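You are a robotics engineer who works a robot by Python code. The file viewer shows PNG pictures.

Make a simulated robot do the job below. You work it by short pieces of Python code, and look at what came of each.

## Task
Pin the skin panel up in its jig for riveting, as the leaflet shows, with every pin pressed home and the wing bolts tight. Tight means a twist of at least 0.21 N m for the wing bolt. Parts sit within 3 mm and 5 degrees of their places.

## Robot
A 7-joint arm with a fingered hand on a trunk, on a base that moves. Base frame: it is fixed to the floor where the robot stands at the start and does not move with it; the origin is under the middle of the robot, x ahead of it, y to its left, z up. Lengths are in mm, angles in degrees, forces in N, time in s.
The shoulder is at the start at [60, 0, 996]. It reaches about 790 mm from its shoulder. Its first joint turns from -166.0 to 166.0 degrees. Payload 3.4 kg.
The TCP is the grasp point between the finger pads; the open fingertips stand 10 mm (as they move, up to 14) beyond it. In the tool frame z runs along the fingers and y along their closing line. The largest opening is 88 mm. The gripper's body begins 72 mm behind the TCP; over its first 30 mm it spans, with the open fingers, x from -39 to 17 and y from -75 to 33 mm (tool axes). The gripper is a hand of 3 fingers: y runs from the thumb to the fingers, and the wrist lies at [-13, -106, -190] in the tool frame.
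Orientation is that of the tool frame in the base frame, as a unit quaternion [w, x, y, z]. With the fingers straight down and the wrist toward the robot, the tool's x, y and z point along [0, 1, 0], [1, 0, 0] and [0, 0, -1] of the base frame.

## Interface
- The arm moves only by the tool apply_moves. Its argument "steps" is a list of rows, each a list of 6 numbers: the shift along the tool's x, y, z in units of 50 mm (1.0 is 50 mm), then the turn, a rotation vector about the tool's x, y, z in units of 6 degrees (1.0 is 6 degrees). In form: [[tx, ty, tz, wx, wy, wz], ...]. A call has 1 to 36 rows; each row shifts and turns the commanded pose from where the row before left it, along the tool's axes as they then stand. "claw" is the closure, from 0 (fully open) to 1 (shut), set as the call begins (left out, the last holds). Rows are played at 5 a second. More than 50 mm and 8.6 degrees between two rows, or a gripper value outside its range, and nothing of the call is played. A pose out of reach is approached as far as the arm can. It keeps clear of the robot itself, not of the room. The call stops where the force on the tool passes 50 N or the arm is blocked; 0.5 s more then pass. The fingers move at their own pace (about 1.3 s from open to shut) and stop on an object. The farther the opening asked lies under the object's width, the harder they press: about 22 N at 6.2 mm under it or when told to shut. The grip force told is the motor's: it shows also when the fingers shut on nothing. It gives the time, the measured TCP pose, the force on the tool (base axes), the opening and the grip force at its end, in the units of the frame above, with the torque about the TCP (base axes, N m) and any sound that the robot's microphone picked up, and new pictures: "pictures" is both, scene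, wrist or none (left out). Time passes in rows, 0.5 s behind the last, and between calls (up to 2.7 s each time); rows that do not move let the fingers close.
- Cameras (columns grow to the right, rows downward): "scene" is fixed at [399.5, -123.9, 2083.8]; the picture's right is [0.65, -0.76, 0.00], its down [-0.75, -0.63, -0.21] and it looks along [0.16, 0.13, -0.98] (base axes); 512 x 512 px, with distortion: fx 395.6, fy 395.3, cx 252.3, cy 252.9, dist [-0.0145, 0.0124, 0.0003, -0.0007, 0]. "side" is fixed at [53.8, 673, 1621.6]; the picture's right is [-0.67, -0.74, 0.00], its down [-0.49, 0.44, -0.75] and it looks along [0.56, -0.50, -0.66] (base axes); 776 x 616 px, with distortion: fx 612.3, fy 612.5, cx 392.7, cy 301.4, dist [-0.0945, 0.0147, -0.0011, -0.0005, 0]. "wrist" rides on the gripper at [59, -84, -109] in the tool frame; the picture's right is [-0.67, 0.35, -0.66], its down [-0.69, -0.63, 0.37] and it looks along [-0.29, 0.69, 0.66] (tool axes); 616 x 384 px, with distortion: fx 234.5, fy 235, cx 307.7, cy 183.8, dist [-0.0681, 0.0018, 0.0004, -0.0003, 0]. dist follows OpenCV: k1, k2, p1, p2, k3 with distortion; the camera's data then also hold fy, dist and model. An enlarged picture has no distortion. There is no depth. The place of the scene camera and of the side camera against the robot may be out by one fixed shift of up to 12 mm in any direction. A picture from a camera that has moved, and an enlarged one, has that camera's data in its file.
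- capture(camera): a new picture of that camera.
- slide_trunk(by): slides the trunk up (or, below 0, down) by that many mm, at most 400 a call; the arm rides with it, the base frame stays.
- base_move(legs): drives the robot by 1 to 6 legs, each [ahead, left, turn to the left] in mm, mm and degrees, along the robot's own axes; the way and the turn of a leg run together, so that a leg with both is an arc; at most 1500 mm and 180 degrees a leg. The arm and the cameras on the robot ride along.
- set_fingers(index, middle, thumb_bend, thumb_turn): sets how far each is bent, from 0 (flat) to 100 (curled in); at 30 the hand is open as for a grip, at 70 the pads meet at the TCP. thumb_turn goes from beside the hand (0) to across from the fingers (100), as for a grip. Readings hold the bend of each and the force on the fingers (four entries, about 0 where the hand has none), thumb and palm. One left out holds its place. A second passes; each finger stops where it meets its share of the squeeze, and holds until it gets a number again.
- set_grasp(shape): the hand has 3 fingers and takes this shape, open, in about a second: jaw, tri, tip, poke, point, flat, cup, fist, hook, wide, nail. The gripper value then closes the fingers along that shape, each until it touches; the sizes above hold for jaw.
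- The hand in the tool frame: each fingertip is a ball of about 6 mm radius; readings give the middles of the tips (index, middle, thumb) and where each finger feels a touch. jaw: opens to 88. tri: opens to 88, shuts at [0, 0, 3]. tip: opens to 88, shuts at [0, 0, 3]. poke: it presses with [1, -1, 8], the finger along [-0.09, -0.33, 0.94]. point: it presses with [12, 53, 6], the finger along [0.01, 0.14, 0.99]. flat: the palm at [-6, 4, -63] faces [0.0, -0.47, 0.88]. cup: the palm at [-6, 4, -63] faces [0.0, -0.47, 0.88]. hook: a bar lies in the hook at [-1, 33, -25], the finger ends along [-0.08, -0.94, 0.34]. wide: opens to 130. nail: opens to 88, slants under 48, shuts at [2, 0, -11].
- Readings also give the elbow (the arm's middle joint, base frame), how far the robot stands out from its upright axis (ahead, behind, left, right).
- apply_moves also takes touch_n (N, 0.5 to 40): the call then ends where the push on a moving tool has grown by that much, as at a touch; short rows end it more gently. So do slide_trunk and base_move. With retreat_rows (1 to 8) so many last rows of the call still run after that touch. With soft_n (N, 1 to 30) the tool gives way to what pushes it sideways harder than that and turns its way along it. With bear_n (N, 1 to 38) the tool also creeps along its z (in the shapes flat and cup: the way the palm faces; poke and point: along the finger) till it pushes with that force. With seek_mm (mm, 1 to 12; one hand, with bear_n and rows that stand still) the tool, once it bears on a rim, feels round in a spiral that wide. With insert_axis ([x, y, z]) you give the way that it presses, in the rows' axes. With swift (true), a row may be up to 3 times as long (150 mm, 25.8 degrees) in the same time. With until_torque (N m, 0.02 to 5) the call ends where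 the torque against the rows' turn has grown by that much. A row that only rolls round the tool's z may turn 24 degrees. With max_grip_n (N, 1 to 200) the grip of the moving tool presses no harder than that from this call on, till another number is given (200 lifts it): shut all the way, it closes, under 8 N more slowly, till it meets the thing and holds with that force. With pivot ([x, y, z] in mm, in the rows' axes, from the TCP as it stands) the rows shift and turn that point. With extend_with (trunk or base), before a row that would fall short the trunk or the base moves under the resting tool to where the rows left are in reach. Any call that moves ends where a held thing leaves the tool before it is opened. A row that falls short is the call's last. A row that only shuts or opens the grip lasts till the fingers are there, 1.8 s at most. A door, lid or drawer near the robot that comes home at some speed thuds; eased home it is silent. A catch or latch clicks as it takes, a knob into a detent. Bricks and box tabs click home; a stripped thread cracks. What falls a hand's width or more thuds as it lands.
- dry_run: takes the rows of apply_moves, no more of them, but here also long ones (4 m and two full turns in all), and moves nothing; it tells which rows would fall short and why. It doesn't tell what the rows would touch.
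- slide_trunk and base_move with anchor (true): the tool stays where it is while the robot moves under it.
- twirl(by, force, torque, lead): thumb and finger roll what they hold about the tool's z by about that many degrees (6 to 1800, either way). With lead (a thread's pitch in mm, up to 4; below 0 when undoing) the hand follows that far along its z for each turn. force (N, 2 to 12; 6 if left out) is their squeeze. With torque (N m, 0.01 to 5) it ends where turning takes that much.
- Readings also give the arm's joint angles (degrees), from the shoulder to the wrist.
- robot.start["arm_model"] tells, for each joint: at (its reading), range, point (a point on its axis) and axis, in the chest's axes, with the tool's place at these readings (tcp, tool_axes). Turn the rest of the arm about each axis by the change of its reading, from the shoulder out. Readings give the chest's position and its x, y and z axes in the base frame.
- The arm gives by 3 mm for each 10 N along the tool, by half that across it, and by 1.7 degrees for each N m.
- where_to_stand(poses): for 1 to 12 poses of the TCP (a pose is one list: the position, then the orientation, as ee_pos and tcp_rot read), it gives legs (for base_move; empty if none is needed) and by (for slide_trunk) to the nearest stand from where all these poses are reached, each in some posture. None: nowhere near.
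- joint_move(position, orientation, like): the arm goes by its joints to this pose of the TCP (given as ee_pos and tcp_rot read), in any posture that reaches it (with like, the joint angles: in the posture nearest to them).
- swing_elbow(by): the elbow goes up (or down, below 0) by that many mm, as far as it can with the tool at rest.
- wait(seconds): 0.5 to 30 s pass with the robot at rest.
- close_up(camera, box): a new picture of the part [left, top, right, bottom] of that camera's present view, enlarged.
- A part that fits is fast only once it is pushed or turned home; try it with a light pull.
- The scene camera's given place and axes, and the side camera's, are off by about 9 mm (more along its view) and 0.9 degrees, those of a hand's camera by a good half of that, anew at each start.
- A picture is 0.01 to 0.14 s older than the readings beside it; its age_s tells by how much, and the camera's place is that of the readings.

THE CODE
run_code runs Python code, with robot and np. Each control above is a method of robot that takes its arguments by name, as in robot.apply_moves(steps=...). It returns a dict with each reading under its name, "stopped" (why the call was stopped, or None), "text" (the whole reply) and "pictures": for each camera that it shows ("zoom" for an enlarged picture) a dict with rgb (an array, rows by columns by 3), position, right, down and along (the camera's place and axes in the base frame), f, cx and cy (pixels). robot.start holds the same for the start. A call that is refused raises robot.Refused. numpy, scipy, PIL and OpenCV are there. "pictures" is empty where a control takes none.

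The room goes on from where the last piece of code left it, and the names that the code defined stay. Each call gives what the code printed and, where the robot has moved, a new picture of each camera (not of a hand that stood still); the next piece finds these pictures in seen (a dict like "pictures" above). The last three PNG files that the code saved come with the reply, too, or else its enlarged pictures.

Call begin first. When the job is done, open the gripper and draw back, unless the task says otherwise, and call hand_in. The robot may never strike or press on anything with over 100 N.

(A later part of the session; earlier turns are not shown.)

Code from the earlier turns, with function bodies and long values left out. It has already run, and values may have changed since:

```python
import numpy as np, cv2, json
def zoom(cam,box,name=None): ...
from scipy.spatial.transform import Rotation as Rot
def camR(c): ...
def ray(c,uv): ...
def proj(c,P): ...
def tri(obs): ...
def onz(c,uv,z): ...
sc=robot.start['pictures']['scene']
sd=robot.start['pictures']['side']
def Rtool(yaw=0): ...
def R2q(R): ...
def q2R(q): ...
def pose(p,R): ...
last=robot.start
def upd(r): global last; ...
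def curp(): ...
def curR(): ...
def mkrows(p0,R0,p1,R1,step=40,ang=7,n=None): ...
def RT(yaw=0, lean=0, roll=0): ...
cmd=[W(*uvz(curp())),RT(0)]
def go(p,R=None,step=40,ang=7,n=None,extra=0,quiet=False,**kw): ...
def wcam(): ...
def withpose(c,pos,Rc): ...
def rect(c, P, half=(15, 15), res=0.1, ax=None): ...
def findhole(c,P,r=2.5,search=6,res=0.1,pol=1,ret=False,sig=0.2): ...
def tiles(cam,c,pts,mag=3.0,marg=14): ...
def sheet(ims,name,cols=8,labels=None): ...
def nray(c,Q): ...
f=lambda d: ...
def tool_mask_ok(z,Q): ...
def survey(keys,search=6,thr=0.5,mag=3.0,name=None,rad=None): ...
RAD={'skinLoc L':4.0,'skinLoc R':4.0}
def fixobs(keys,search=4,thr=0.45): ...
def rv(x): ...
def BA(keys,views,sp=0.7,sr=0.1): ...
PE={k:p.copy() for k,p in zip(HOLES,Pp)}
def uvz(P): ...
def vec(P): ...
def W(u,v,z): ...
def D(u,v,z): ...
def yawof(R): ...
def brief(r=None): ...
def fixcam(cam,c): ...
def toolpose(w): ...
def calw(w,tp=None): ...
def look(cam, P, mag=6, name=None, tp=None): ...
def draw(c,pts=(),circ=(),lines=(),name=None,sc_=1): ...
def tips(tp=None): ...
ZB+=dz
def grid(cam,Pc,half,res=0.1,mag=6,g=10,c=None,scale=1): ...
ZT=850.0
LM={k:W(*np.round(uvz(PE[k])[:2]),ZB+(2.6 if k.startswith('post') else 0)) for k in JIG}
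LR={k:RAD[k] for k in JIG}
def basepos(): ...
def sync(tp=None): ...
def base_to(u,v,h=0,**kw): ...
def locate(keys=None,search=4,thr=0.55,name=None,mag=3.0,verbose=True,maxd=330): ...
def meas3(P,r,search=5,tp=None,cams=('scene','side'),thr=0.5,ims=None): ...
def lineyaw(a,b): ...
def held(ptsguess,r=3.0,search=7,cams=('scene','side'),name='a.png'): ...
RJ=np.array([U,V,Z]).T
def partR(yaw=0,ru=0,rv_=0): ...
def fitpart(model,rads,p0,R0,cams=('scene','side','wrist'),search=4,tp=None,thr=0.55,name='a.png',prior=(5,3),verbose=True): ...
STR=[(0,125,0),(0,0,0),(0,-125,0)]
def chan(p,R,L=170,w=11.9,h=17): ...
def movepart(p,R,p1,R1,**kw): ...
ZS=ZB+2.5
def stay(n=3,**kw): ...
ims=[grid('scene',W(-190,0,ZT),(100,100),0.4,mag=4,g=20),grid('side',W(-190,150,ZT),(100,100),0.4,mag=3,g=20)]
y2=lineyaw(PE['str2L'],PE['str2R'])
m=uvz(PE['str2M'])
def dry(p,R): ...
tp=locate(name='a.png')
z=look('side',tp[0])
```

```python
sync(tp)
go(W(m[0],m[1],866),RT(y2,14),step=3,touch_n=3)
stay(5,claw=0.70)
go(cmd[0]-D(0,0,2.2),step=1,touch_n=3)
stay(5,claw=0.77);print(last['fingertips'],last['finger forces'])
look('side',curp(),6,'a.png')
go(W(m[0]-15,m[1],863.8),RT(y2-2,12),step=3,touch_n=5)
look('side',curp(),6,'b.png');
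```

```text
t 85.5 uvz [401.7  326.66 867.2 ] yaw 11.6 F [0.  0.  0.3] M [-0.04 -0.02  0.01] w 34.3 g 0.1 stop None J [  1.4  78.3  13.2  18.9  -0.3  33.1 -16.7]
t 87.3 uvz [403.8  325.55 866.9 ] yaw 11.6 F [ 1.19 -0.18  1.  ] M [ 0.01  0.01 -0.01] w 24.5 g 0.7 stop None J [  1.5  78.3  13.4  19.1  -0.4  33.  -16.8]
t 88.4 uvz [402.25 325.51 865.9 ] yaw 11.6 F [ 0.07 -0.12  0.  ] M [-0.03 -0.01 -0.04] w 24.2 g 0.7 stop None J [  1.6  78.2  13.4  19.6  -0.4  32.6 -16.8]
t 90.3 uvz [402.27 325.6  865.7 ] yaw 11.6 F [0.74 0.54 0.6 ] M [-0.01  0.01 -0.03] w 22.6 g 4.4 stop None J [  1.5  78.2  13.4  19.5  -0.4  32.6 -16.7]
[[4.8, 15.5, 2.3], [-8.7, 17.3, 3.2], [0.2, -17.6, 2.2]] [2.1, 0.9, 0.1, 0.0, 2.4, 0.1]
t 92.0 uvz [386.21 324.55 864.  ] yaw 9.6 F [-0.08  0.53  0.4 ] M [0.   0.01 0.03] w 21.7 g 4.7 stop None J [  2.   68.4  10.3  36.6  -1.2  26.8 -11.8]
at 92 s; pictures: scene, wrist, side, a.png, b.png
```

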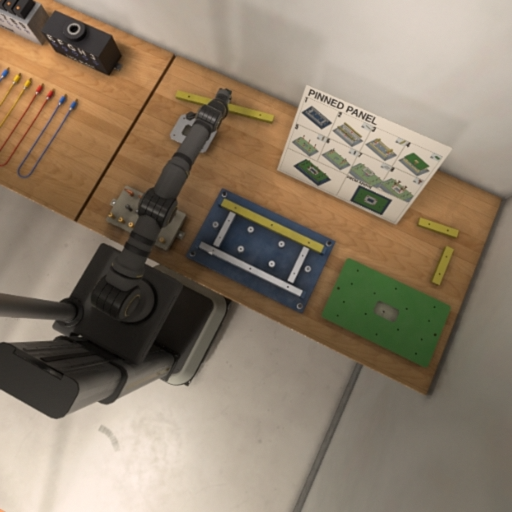

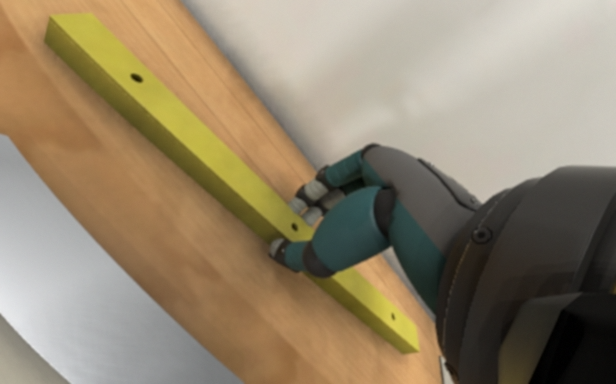

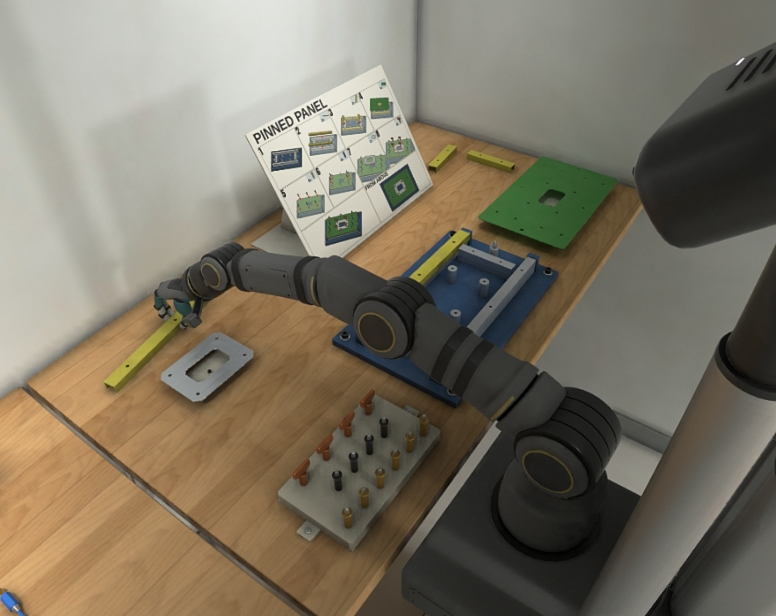

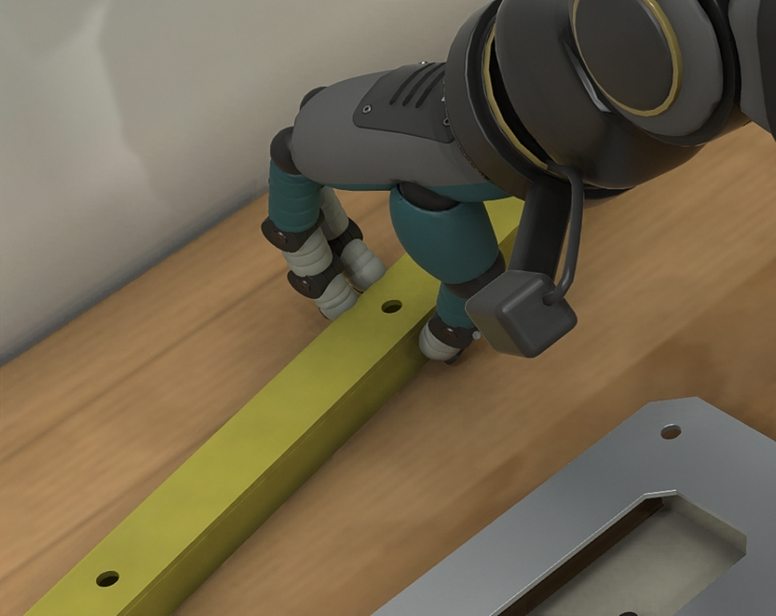

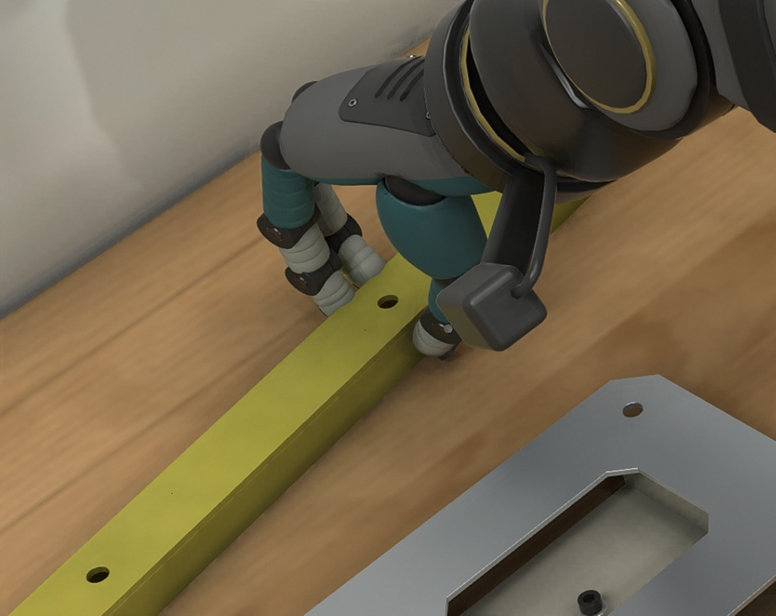

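```python
for k in ['str2L','str2M','str2R']: LM.pop(k)
go(W(353,m[1],863.5),RT(2,10),step=3,touch_n=5)
stay(4,claw=0.58)
go(cmd[0]+D(0,0,30),step=6)
go(W(350,m[1],895),RT(2,0),step=6,ang=3,extra=3)
tp=toolpose(wcam())
p,R,_=fitpart(STR,3.0,W(353,m[1],866.6),partR(4),search=14,tp=tp)
p,R,_=fitpart(STR,3.0,p,R,search=3,tp=tp)
```

```text
t 95.1 uvz [353.18 325.63 863.7 ] yaw 2.3 F [0.31 0.03 0.4 ] M [-0.02 -0.01 -0.02] w 19.7 g 3.1 stop None J [-3.4 55.9  0.1 57.8 -2.  19.2  2.1]
t 97.0 uvz [353.01 325.36 864.  ] yaw 2.3 F [ 0.56 -0.23  0.8 ] M [-0.02  0.    0.02] w 35.3 g 0.1 stop None J [-3.4 55.8  0.  57.8 -2.  19.2  2.1]
t 98.5 uvz [352.72 327.17 894.1 ] yaw 2.3 F [-0.02 -0.51 -0.5 ] M [-0.   -0.01 -0.02] w 35.5 g 0.1 stop None J [-3.5 53.9  0.  56.9 -2.  22.   2.1]
t 100.0 uvz [350.64 326.63 896.2 ] yaw 2.2 F [-0.19 -0.37 -0.6 ] M [-0.02 -0.01  0.  ] w 35.5 g 0.1 stop None J [-3.4 63.8  0.5 35.1 -1.7 44.   1.6]
part n 8 uvz [353.18 325.63 866.47] yaw,ru,rv [ 4.66 -0.04 -0.01] maxres mm 1.11
part n 8 uvz [353.11 325.62 866.55] yaw,ru,rv [ 4.67  0.01 -0.01] maxres mm 1.07
at 100 s; pictures: scene, wrist, side, a.png
```

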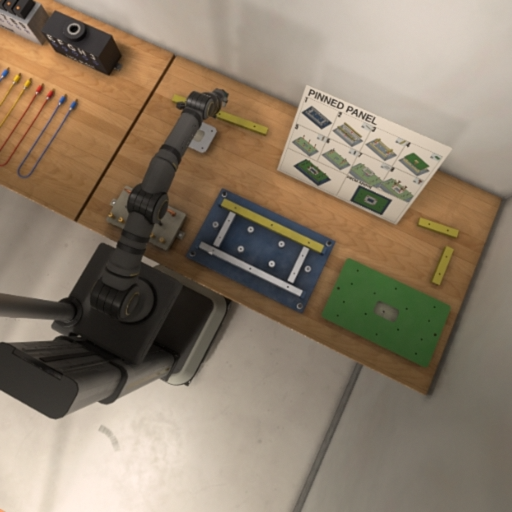

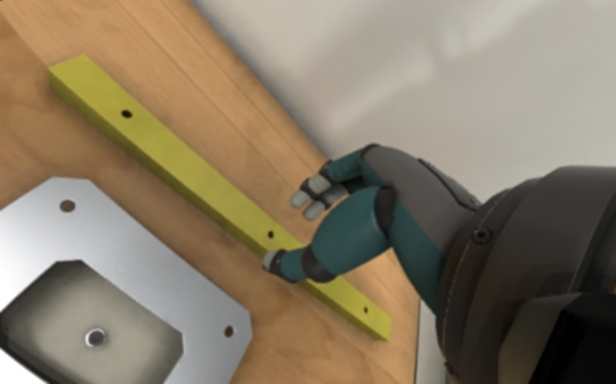

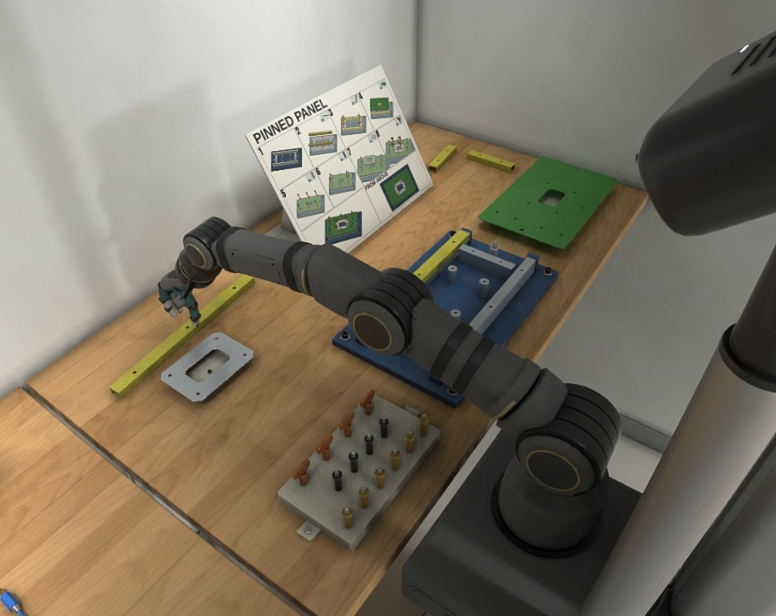

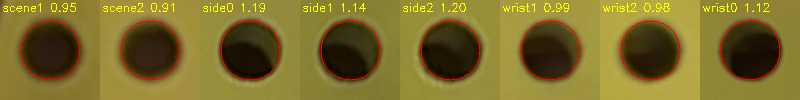

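```python
tp=locate();sync(tp)
m=uvz(p)
go(W(m[0],m[1]+1,885),RT(4.67),step=5,extra=2,claw=0.55)
go(W(m[0],m[1]+1,862.5),RT(4.67),step=4,touch_n=4)
stay(7,claw=0.82);print(last['fingertips'],last['finger forces'])
go(cmd[0]+D(0,0,40),step=6)
look('side',curp(),3,'a.png')
go(W(150,300,990),RT(0),step=20,ang=2)
base_to(-465,280)
base_to(-465,-10)
brief()
```

```text
locate n 2 uvz [350.05 325.9  895.47] yaw 2.07 corr [ 0.22 -0.77 -1.15] [ 0.06 -0.25 -1.3 ] maxres 0.3
t 101.1 uvz [351.88 326.65 885.4 ] yaw 4.8 F [ 0.65  0.15 -0.8 ] M [ 0.    0.   -0.01] w 38.3 g 0.0 stop None J [-2.2 66.7  2.4 31.9 -0.8 44.6 -2.4]
t 102.8 uvz [352.94 327.22 862.  ] yaw 4.8 F [-0.08  0.53  0.8 ] M [-0.   -0.02  0.01] w 38.3 g 0.1 stop None J [-2.2 68.   2.4 33.7 -0.8 41.4 -2.5]
t 105.4 uvz [353.08 327.4  862.2 ] yaw 4.8 F [-0.03  0.31  0.3 ] M [ 0.01 -0.01 -0.03] w 20.5 g 16.0 stop None J [-2.2 68.   2.5 33.7 -0.8 41.3 -2.5]
[[4.6, 16.0, 2.9], [-9.7, 16.9, 3.8], [0.3, -14.2, 2.1]] [9.1, 4.3, 0.0, 0.0, 13.4, 0.0]
t 107.3 uvz [352.24 326.87 901.3 ] yaw 4.8 F [-0.13  0.34 -1.6 ] M [-0.02  0.    0.01] w 20.5 g 15.5 stop None J [-2.3 66.4  2.4 29.3 -0.8 47.4 -2.3]
t 110.2 uvz [149.91 300.32 989.6 ] yaw 0.2 F [ 1.24  0.02 -0.5 ] M [-0.01 -0.03  0.  ] w 20.5 g 15.5 stop None J [ -1.1   6.2   0.4 107.   -0.8  29.9   1.4]
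base [-468.5  281.3   -0.5] None
base [-463.   -10.4   -0.3] None
t 113.8 uvz [ 64.61   9.62 990.8 ] yaw 0.2 F [-0.37  0.19 -1.9 ] M [0.   0.02 0.02] w 20.0 g 14.7 stop None J [ -1.1   6.2   0.4 106.9  -0.8  30.1   1.4]
at 114 s; pictures: scene, wrist, side, a.png
```

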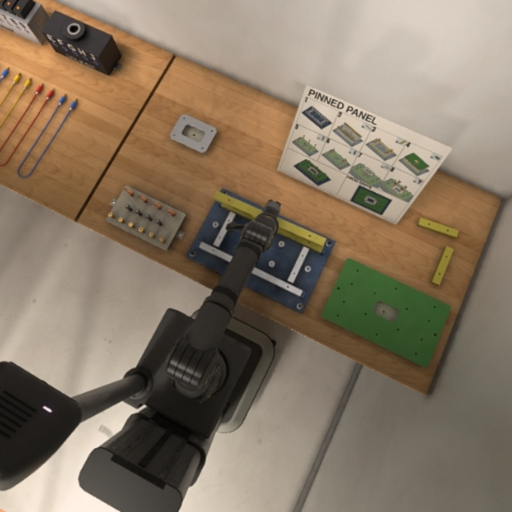

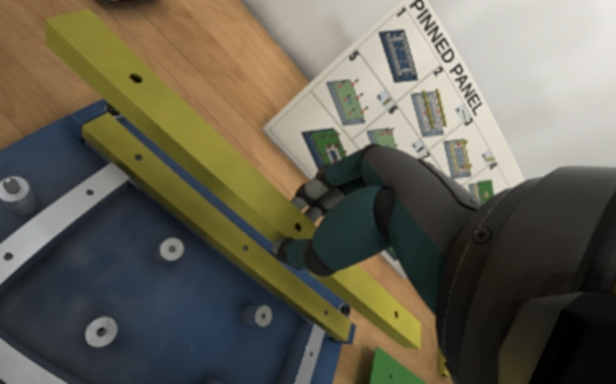

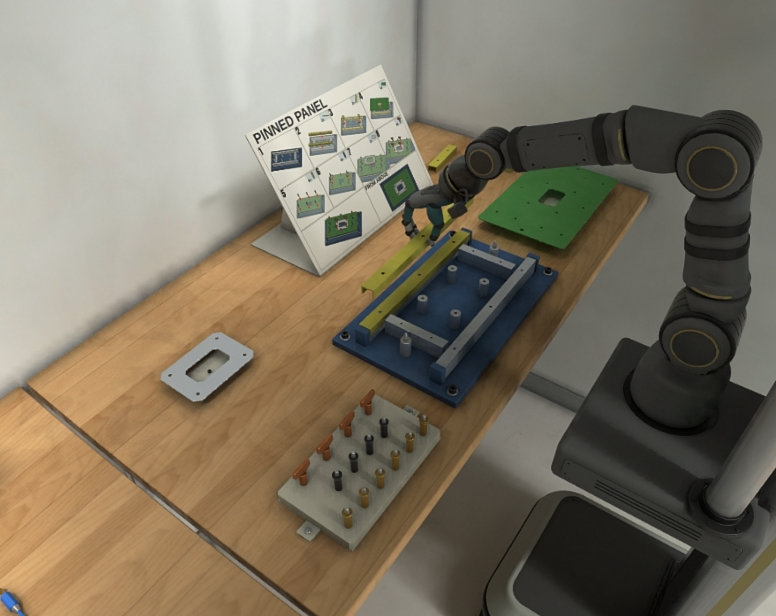

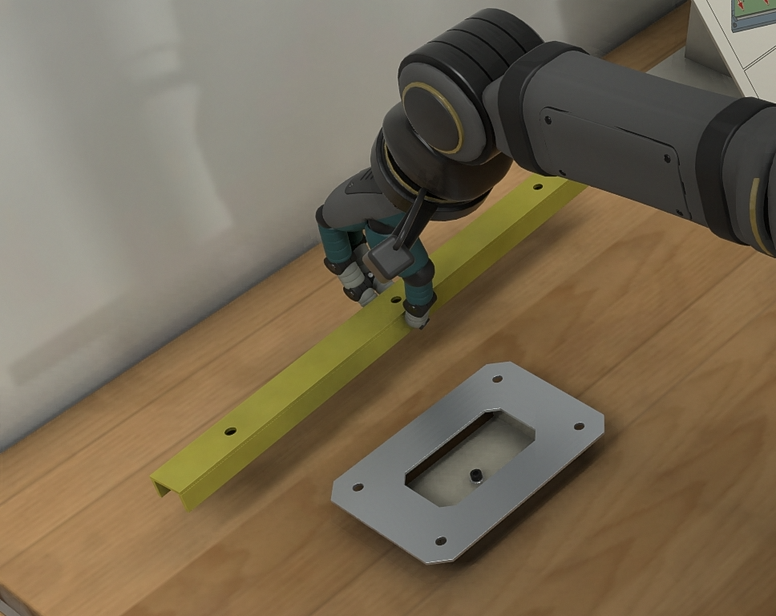

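```python
for k in ['farL','farM','farR','dbLf','dbLn','dbRf','dbRn']: LM.pop(k)
go(W(-75,1,945),RT(0),step=20)
go(W(-75,1,920),RT(0),step=8,extra=3)
p,R,_=fitpart(STR,3.0,W(-75,0,925),partR(),cams=('scene','side'),search=9)
p,R,tp=fitpart(STR,3.0,p,R,search=3)
z=look('side',W(-75,165,915),8);draw(z,lines=chan(p,R),name='b.png')
z=look('wrist',W(-75,160,915),4,tp=tp);draw(z,lines=chan(p,R),name='c.png',sc_=1.5);
```

```text
t 116.1 uvz [-75.92   0.81 945.  ] yaw 0.2 F [ 0.29 -0.07 -1.6 ] M [-0.02 -0.03  0.01] w 20.0 g 14.6 stop None J [ -0.8 -20.5  -0.8 142.8   0.7  20.8  -1.2]
t 118.4 uvz [-73.81   0.62 920.4 ] yaw 0.2 F [ 0.27 -0.17 -0.9 ] M [-0.01 -0.04  0.03] w 19.8 g 15.2 stop None J [ -1.1 -16.9  -1.2 145.    1.   15.1  -1.6]
part n 4 uvz [-74.82   0.45 924.59] yaw,ru,rv [-0.35  0.55 -0.  ] maxres mm 0.06
locate n 5 uvz [-75.14   0.45 920.29] yaw 0.17 corr [-0.9   0.14 -0.18] [ 1.22  0.07 -0.72] maxres 0.2
part n 7 uvz [-74.77   0.45 924.65] yaw,ru,rv [-0.33  0.65 -0.  ] maxres mm 0.14
at 118 s; pictures: scene, wrist, side, a.png, b.png, c.png
```

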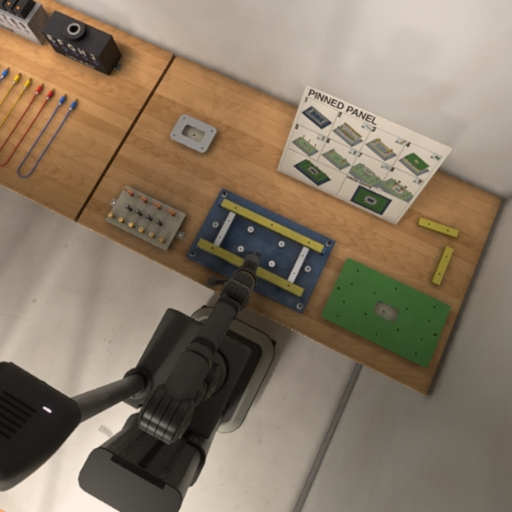

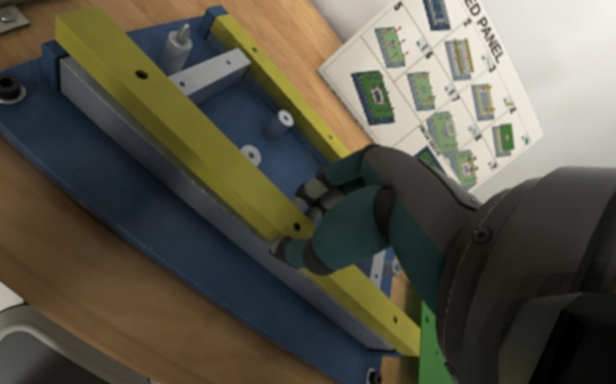

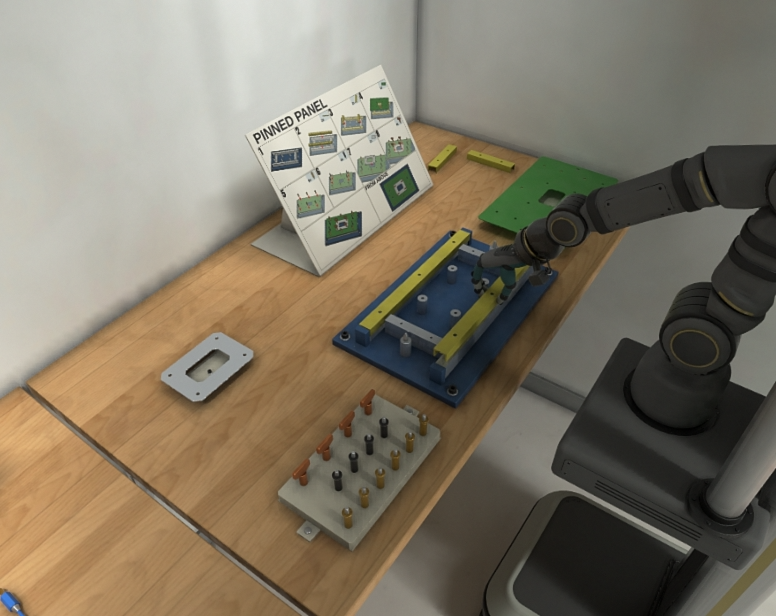

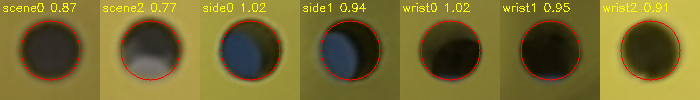

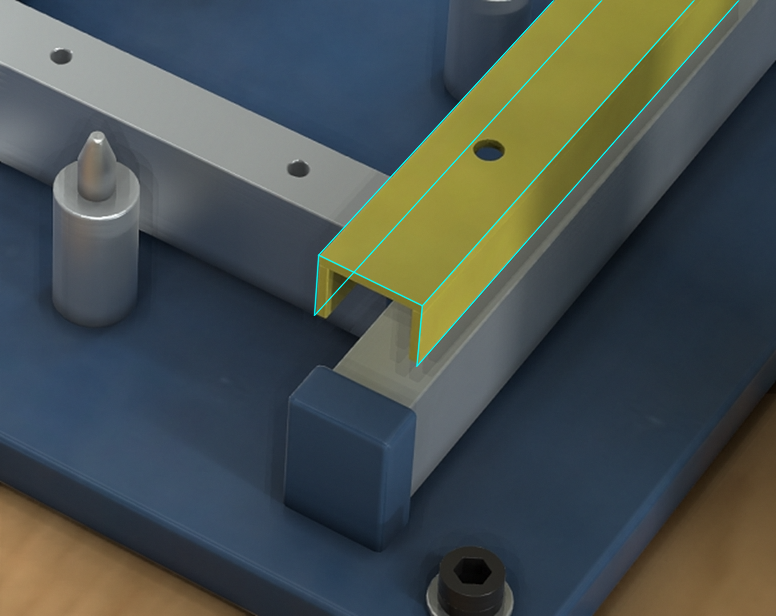

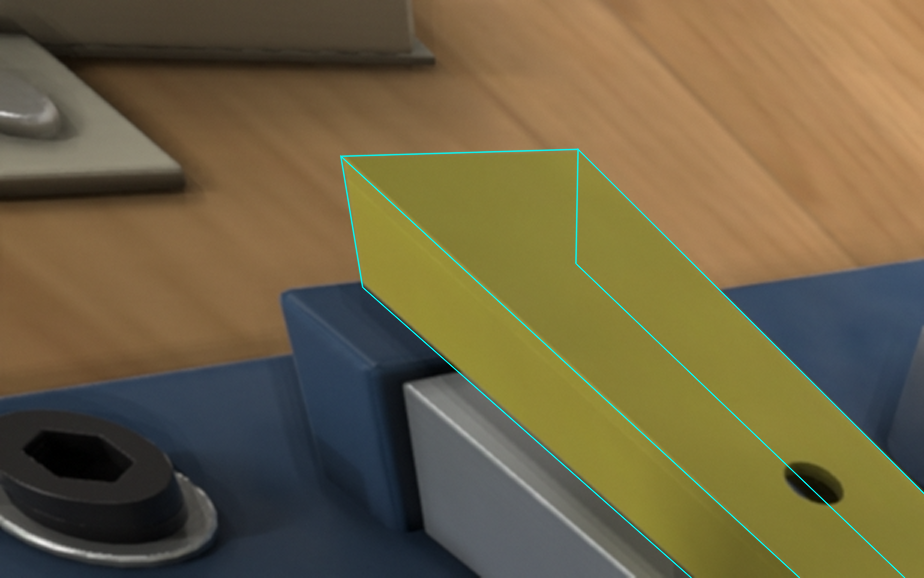

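```python
go(cmd[0]+D(60,0,25),step=15)
base_to(-523,-10)
go(W(-75,0.6,935),RT(0.4),step=10)
go(W(-75,0.6,920),RT(0.4),step=5,extra=3)
p,R,_=fitpart(STR,3.0,W(-75,0,925),partR(),cams=('scene','side'),search=6)
movepart(p,R,W(-75,0,ZB+21),partR(),step=2,extra=3)
p,R,_=fitpart(STR,3.0,W(-75,0,ZB+21),partR(),cams=('scene','side'))
```

```text
t 120.1 uvz [-15.26   1.05 944.5 ] yaw 0.2 F [ 0.42 -0.41 -0.5 ] M [ 0.02 -0.   -0.03] w 20.5 g 16.7 stop None J [ -1.2  -6.3  -1.  129.9   1.   19.6  -1.3]
base [-522.6   -9.8   -0.5] None
t 122.1 uvz [-74.64   0.61 935.8 ] yaw 0.2 F [-0.05 -0.19 -0.9 ] M [-0.01  0.    0.01] w 20.1 g 15.2 stop None J [ -1.2  -5.5  -1.2 130.9   1.4  17.7  -1.8]
t 123.4 uvz [-74.2    0.71 921.2 ] yaw 0.2 F [-0.19 -0.37 -1.7 ] M [-0.03 -0.   -0.02] w 20.1 g 14.9 stop None J [ -1.3  -3.5  -1.3 132.1   1.8  14.5  -2.2]
part n 4 uvz [-74.39   0.53 924.95] yaw,ru,rv [-0.65  0.09 -0.  ] maxres mm 0.05
t 125.1 uvz [-74.63   1.94 911.5 ] yaw 1.2 F [-0.58 -0.28 -0.7 ] M [-0.01  0.   -0.01] w 20.2 g 16.0 stop None J [ -2.   -2.3  -2.4 132.8   5.7  12.8  -7.3]
part n 1 uvz [-75.12   0.   916.23] yaw,ru,rv [0. 0. 0.] maxres mm 0.00
at 125 s; pictures: scene, wrist, side, a.png
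```

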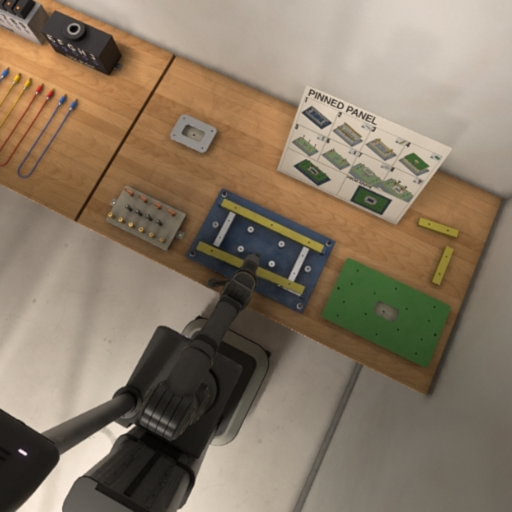

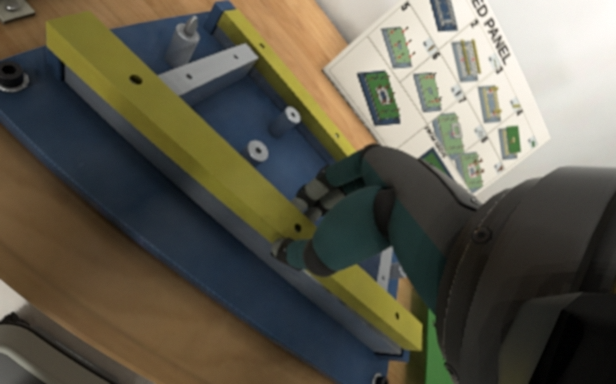

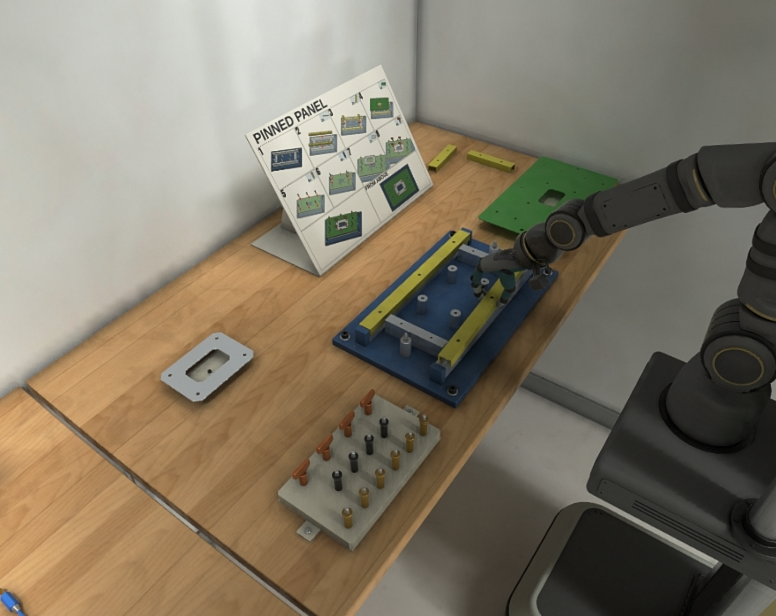

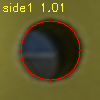

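```python
p,R,tp=fitpart(STR,3.0,W(-75,0,ZB+21),partR(),search=10)
print(last['fingertips'],last['finger forces'])
z=look('side',W(-75,165,910),8);draw(z,lines=chan(p,R),name='b.png');
```

```text
locate n 5 uvz [-75.01   0.72 911.57] yaw 1.19 corr [-0.5  -0.35 -0.34] [ 0.54  0.05 -0.13] maxres 0.2
part n 7 uvz [-75.01  -0.17 916.  ] yaw,ru,rv [2.51 0.24 0.01] maxres mm 0.26
[[4.6, 14.9, 3.3], [-8.9, 16.7, 2.6], [-0.7, -16.0, 2.2]] [8.6, 3.9, 0.0, 0.0, 12.8, 0.1]
at 125 s; pictures: a.png, b.png
```

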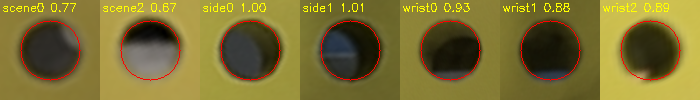

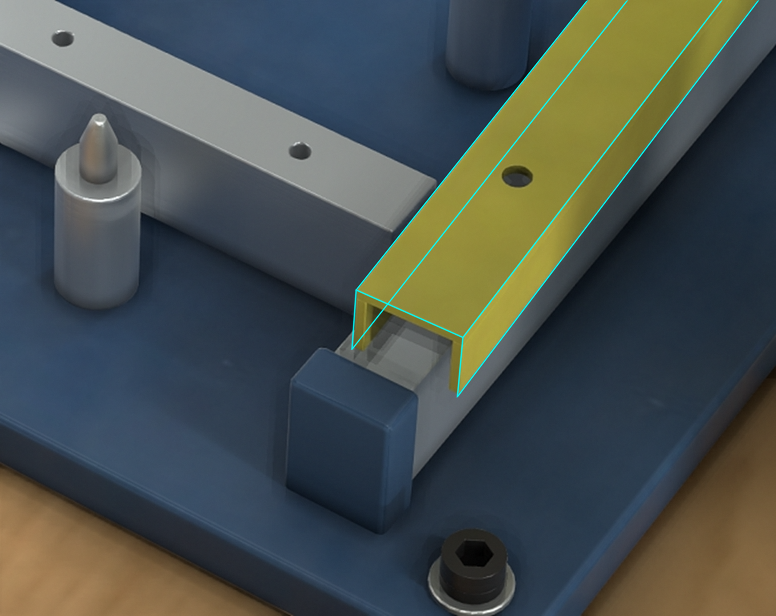

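```python
for i in range(4):
    upd(robot.wait(seconds=0.7));print(last['grip_width'],last['grasp_force'],last['finger forces'],last['bend'])
    p,R,_=fitpart(STR,3.0,W(-75,0,ZB+21),partR(1),search=8,cams=('scene','side'))
```

```text
20.2 15.7 [8.7, 3.9, 0.0, 0.0, 12.8, 0.0] [62.0, 61.0, 61.0, 100.0]
part n 4 uvz [-75.19  -0.31 916.34] yaw,ru,rv [2.35 0.17 0.  ] maxres mm 0.10
20.2 15.5 [8.6, 3.9, 0.0, 0.1, 12.8, 0.0] [62.0, 61.0, 61.0, 100.0]
part n 4 uvz [-75.2   -0.27 916.35] yaw,ru,rv [2.35 0.15 0.01] maxres mm 0.11
19.9 14.8 [9.3, 3.8, 0.0, 0.0, 13.2, 0.0] [62.0, 61.0, 62.0, 100.0]
part n 4 uvz [-75.09   0.03 916.27] yaw,ru,rv [1.28 0.04 0.  ] maxres mm 0.10
20.2 15.5 [8.9, 3.5, 0.0, 0.0, 12.6, 0.0] [62.0, 61.0, 62.0, 100.0]
part n 4 uvz [-75.19   0.53 916.26] yaw,ru,rv [0.72 0.01 0.  ] maxres mm 0.03
at 128 s; pictures: scene, wrist, side, a.png
```

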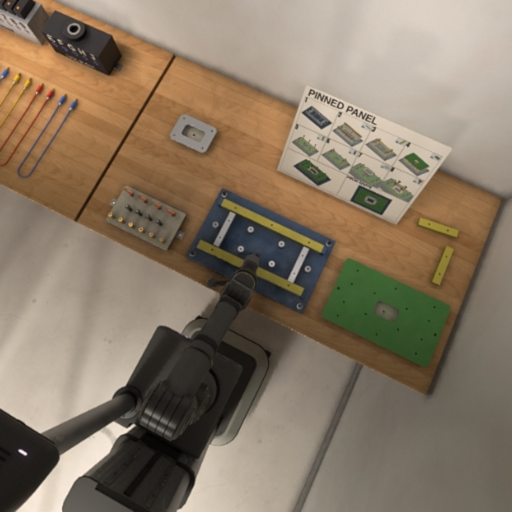

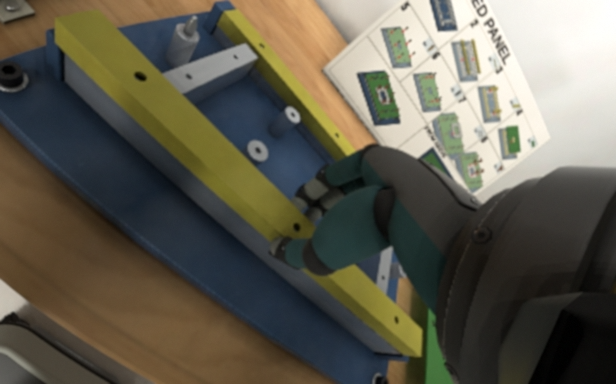

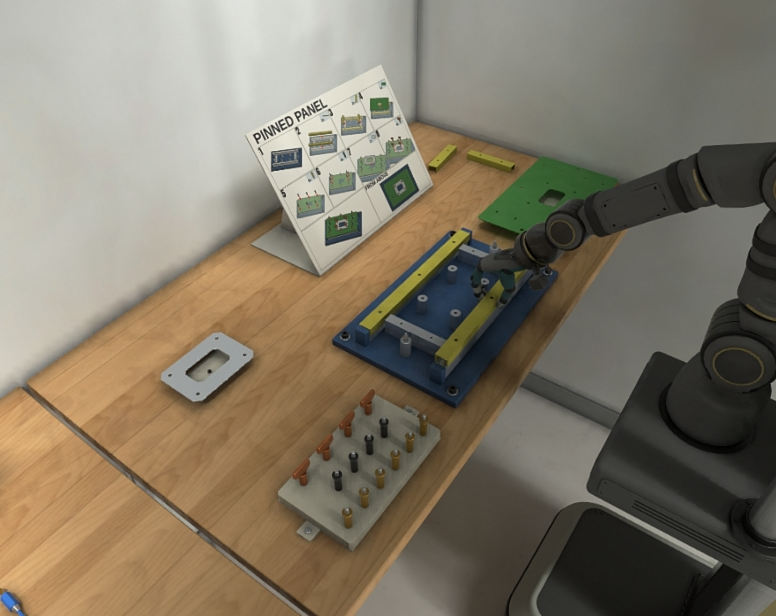

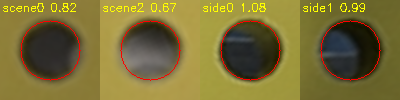

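```python
stay(6,claw=1.0)
for i in range(5):
    upd(robot.wait(seconds=1.0));print(last['grip_width'],last['grasp_force'],last['finger forces'],last['bend'])
    p,R,_=fitpart(STR,3.0,W(-75,0,ZB+21),partR(1),search=8,cams=('scene','side'))
```

```text
t 129.3 uvz [-74.63   1.94 911.7 ] yaw 1.2 F [-0.59  0.55 -1.6 ] M [-0.01 -0.01  0.04] w 18.1 g 22.1 stop None J [ -2.   -2.3  -2.4 132.8   5.7  12.8  -7.2]
18.1 21.7 [13.4, 6.3, 0.0, 0.1, 19.8, 0.1] [62.0, 61.0, 62.0, 100.0]
part n 4 uvz [-74.83   0.33 916.21] yaw,ru,rv [ 0.47 -0.06 -0.  ] maxres mm 0.04
18.3 21.7 [14.3, 6.6, 0.1, 0.0, 20.9, 0.0] [62.0, 61.0, 62.0, 100.0]
part n 4 uvz [-74.71  -0.34 916.29] yaw,ru,rv [ 0.29 -0.11 -0.  ] maxres mm 0.06
18.3 22.5 [14.4, 6.6, 0.0, 0.1, 20.9, 0.0] [62.0, 61.0, 62.0, 100.0]
part n 4 uvz [-74.71  -0.35 916.29] yaw,ru,rv [ 0.29 -0.13 -0.  ] maxres mm 0.06
18.1 21.7 [14.1, 6.7, 0.0, 0.1, 20.7, 0.0] [62.0, 61.0, 62.0, 100.0]
part n 4 uvz [-74.72  -0.35 916.29] yaw,ru,rv [ 0.29 -0.13 -0.  ] maxres mm 0.06
17.8 21.8 [13.3, 6.6, 0.0, 0.0, 20.2, 0.0] [62.0, 61.0, 62.0, 100.0]
part n 3 uvz [-74.77  -0.74 916.15] yaw,ru,rv [ 1.52 -0.12 -0.  ] maxres mm 0.00
at 134 s; pictures: scene, wrist, side, a.png
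```

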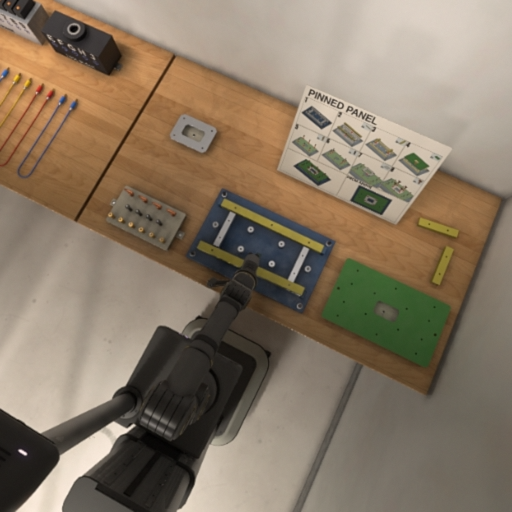

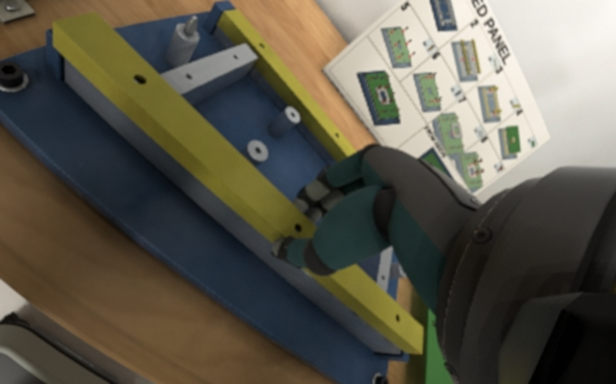

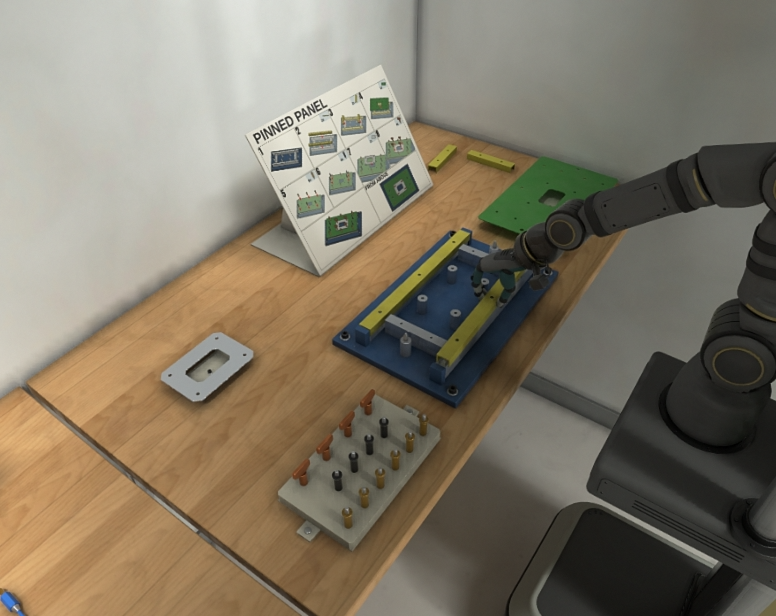

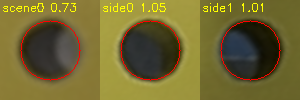

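```python
def err(p,R,p1):
    e=vec(p-p1);y=Rot.from_matrix(RJ.T@R).as_euler('zxy',degrees=True);return e,y
tgt=W(-75,0,ZB+19.3)
for i in range(6):
    movepart(p,R,tgt,partR(),n=1,extra=1,quiet=True)
    p,R,_=fitpart(STR,3.0,tgt,partR(),search=8,cams=('scene','side'))
    e,y=err(p,R,tgt)
    if abs(e[0])+abs(np.radians(y[0]))*170<0.9 and abs(e[1])<0.7: break
z0=uvz(curp())[2];pz=uvz(p)[2]
r=go(cmd[0]-D(0,0,pz-ZS+1.5),step=1.5,touch_n=3)
p,R,_=fitpart(STR,3.0,W(-75,0,pz+uvz(curp())[2]-z0),partR(),cams=('scene','side'),search=6)
look('side',W(-75,150,900),8,'b.png');
```

```text
part n 4 uvz [-75.07  -0.25 914.84] yaw,ru,rv [ 0.15 -0.13  0.  ] maxres mm 0.06
t 137.9 uvz [-75.56   1.03 894.9 ] yaw -0.3 F [ 0.8  -0.09  1.7 ] M [-0.02  0.04  0.03] w 17.8 g 21.9 stop None J [ -1.2   0.3  -1.  134.1   0.5   8.6  -0.5]
part n 3 uvz [-74.94  -0.3  897.93] yaw,ru,rv [ 0.07 -0.14  0.  ] maxres mm 0.02
at 138 s; pictures: scene, wrist, side, a.png, b.png
```

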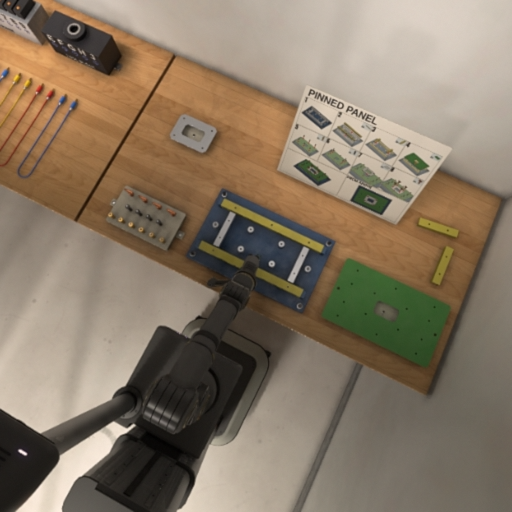

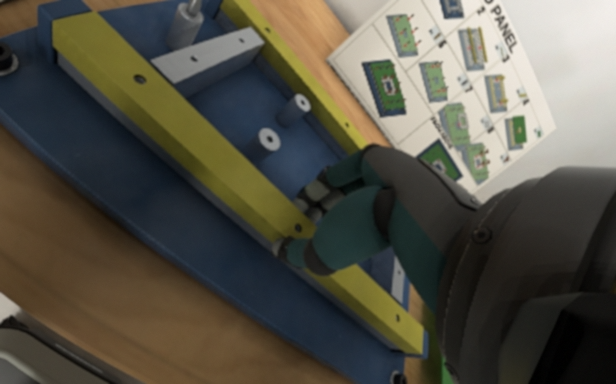

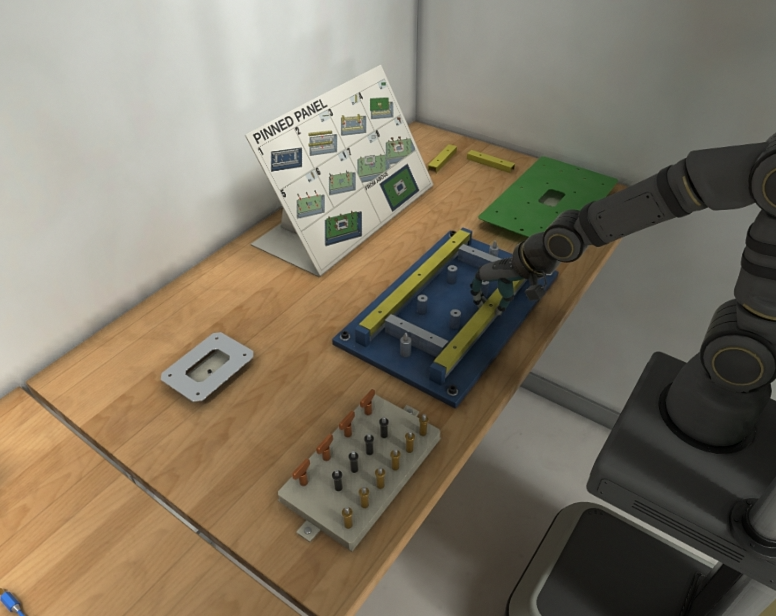

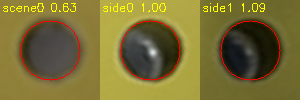

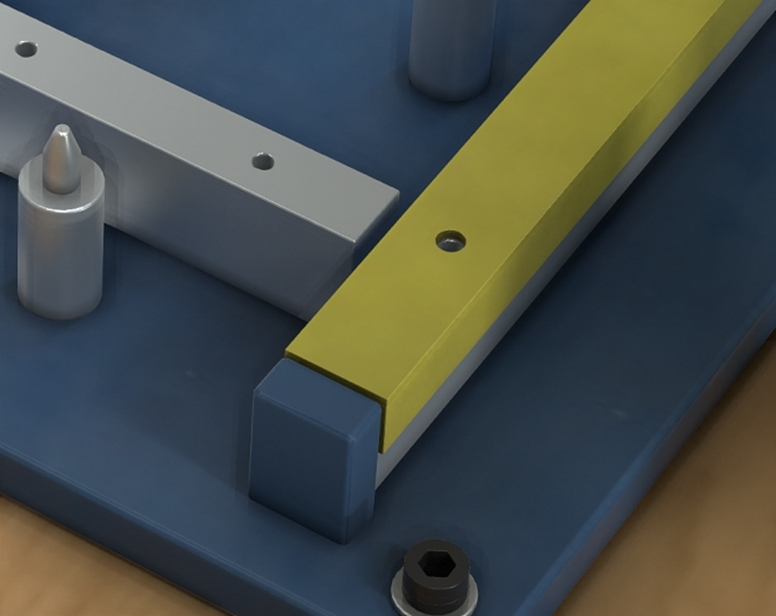

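```python
stay(5,claw=0.58)
go(cmd[0]+D(0,0,40),step=10)
go(W(-60,0,1030),RT(0))
for k in ['nearL','nearM','nearR']: LM.pop(k)
p,R,_=fitpart(STR,3.0,W(-75,0,ZS),partR(),cams=('scene','side'))
scc=fixcam('scene',sc);sdc=fixcam('side',sd)
print('table R',uvz(onz(scc,(428,393),ZT)),uvz(onz(scc,(502,198),ZT)),'skirting',uvz(onz(scc,(352,380),0)),uvz(onz(scc,(298,505),0)))
print('leaflet',uvz(onz(scc,(277,170),ZT)),uvz(onz(scc,(396,224),ZT)),uvz(tri([(scc,(452,148)),(sdc,(382,66))])[0]))
ims=[grid('scene',W(240,-500,866.8),(100,100),0.2,mag=5,g=20)]
sheet(ims,'b.png',2)
base_to(-420,-340)
base_to(-388,-345)
```

```text
t 139.9 uvz [-75.24   0.24 892.6 ] yaw -0.3 F [-0.79 -0.74  0.  ] M [ 0.    0.   -0.01] w 36.6 g 0.0 stop None J [ -1.1   0.4  -1.  134.1   0.6   8.6  -0.6]
t 141.2 uvz [-74.48   1.7  932.  ] yaw -0.3 F [ 0.17  0.27 -0.5 ] M [ 0.01 -0.   -0.03] w 36.6 g 0.1 stop None J [ -1.2  -5.1  -1.  131.4  -0.1  16.8   0.2]
t 142.5 uvz [ -59.75    1.02 1031.1 ] yaw 0.3 F [ 1.04  0.06 -0.3 ] M [-0.02  0.    0.01] w 36.6 g 0.1 stop None J [ -1.3  -9.7  -1.2 116.6   0.4  36.1  -0.9]
part n 5 uvz [-75.19  -0.47 897.85] yaw,ru,rv [ 0.05 -0.1  -0.  ] maxres mm 0.12
table R [-170.28 -632.    850.  ] [ 500.13 -628.26  850.  ] skirting [-233.72 -642.75    0.  ] [-870.55 -640.63    0.  ]
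leaflet [263.57  68.9  850.  ] [ 266.14 -351.62  850.  ] [ 410.14 -349.76 1113.97]
base [-419.9 -340.5   -0.5] None
base [-389.1 -349.3   -0.4] None
at 146 s; pictures: scene, wrist, side, a.png, b.png
```

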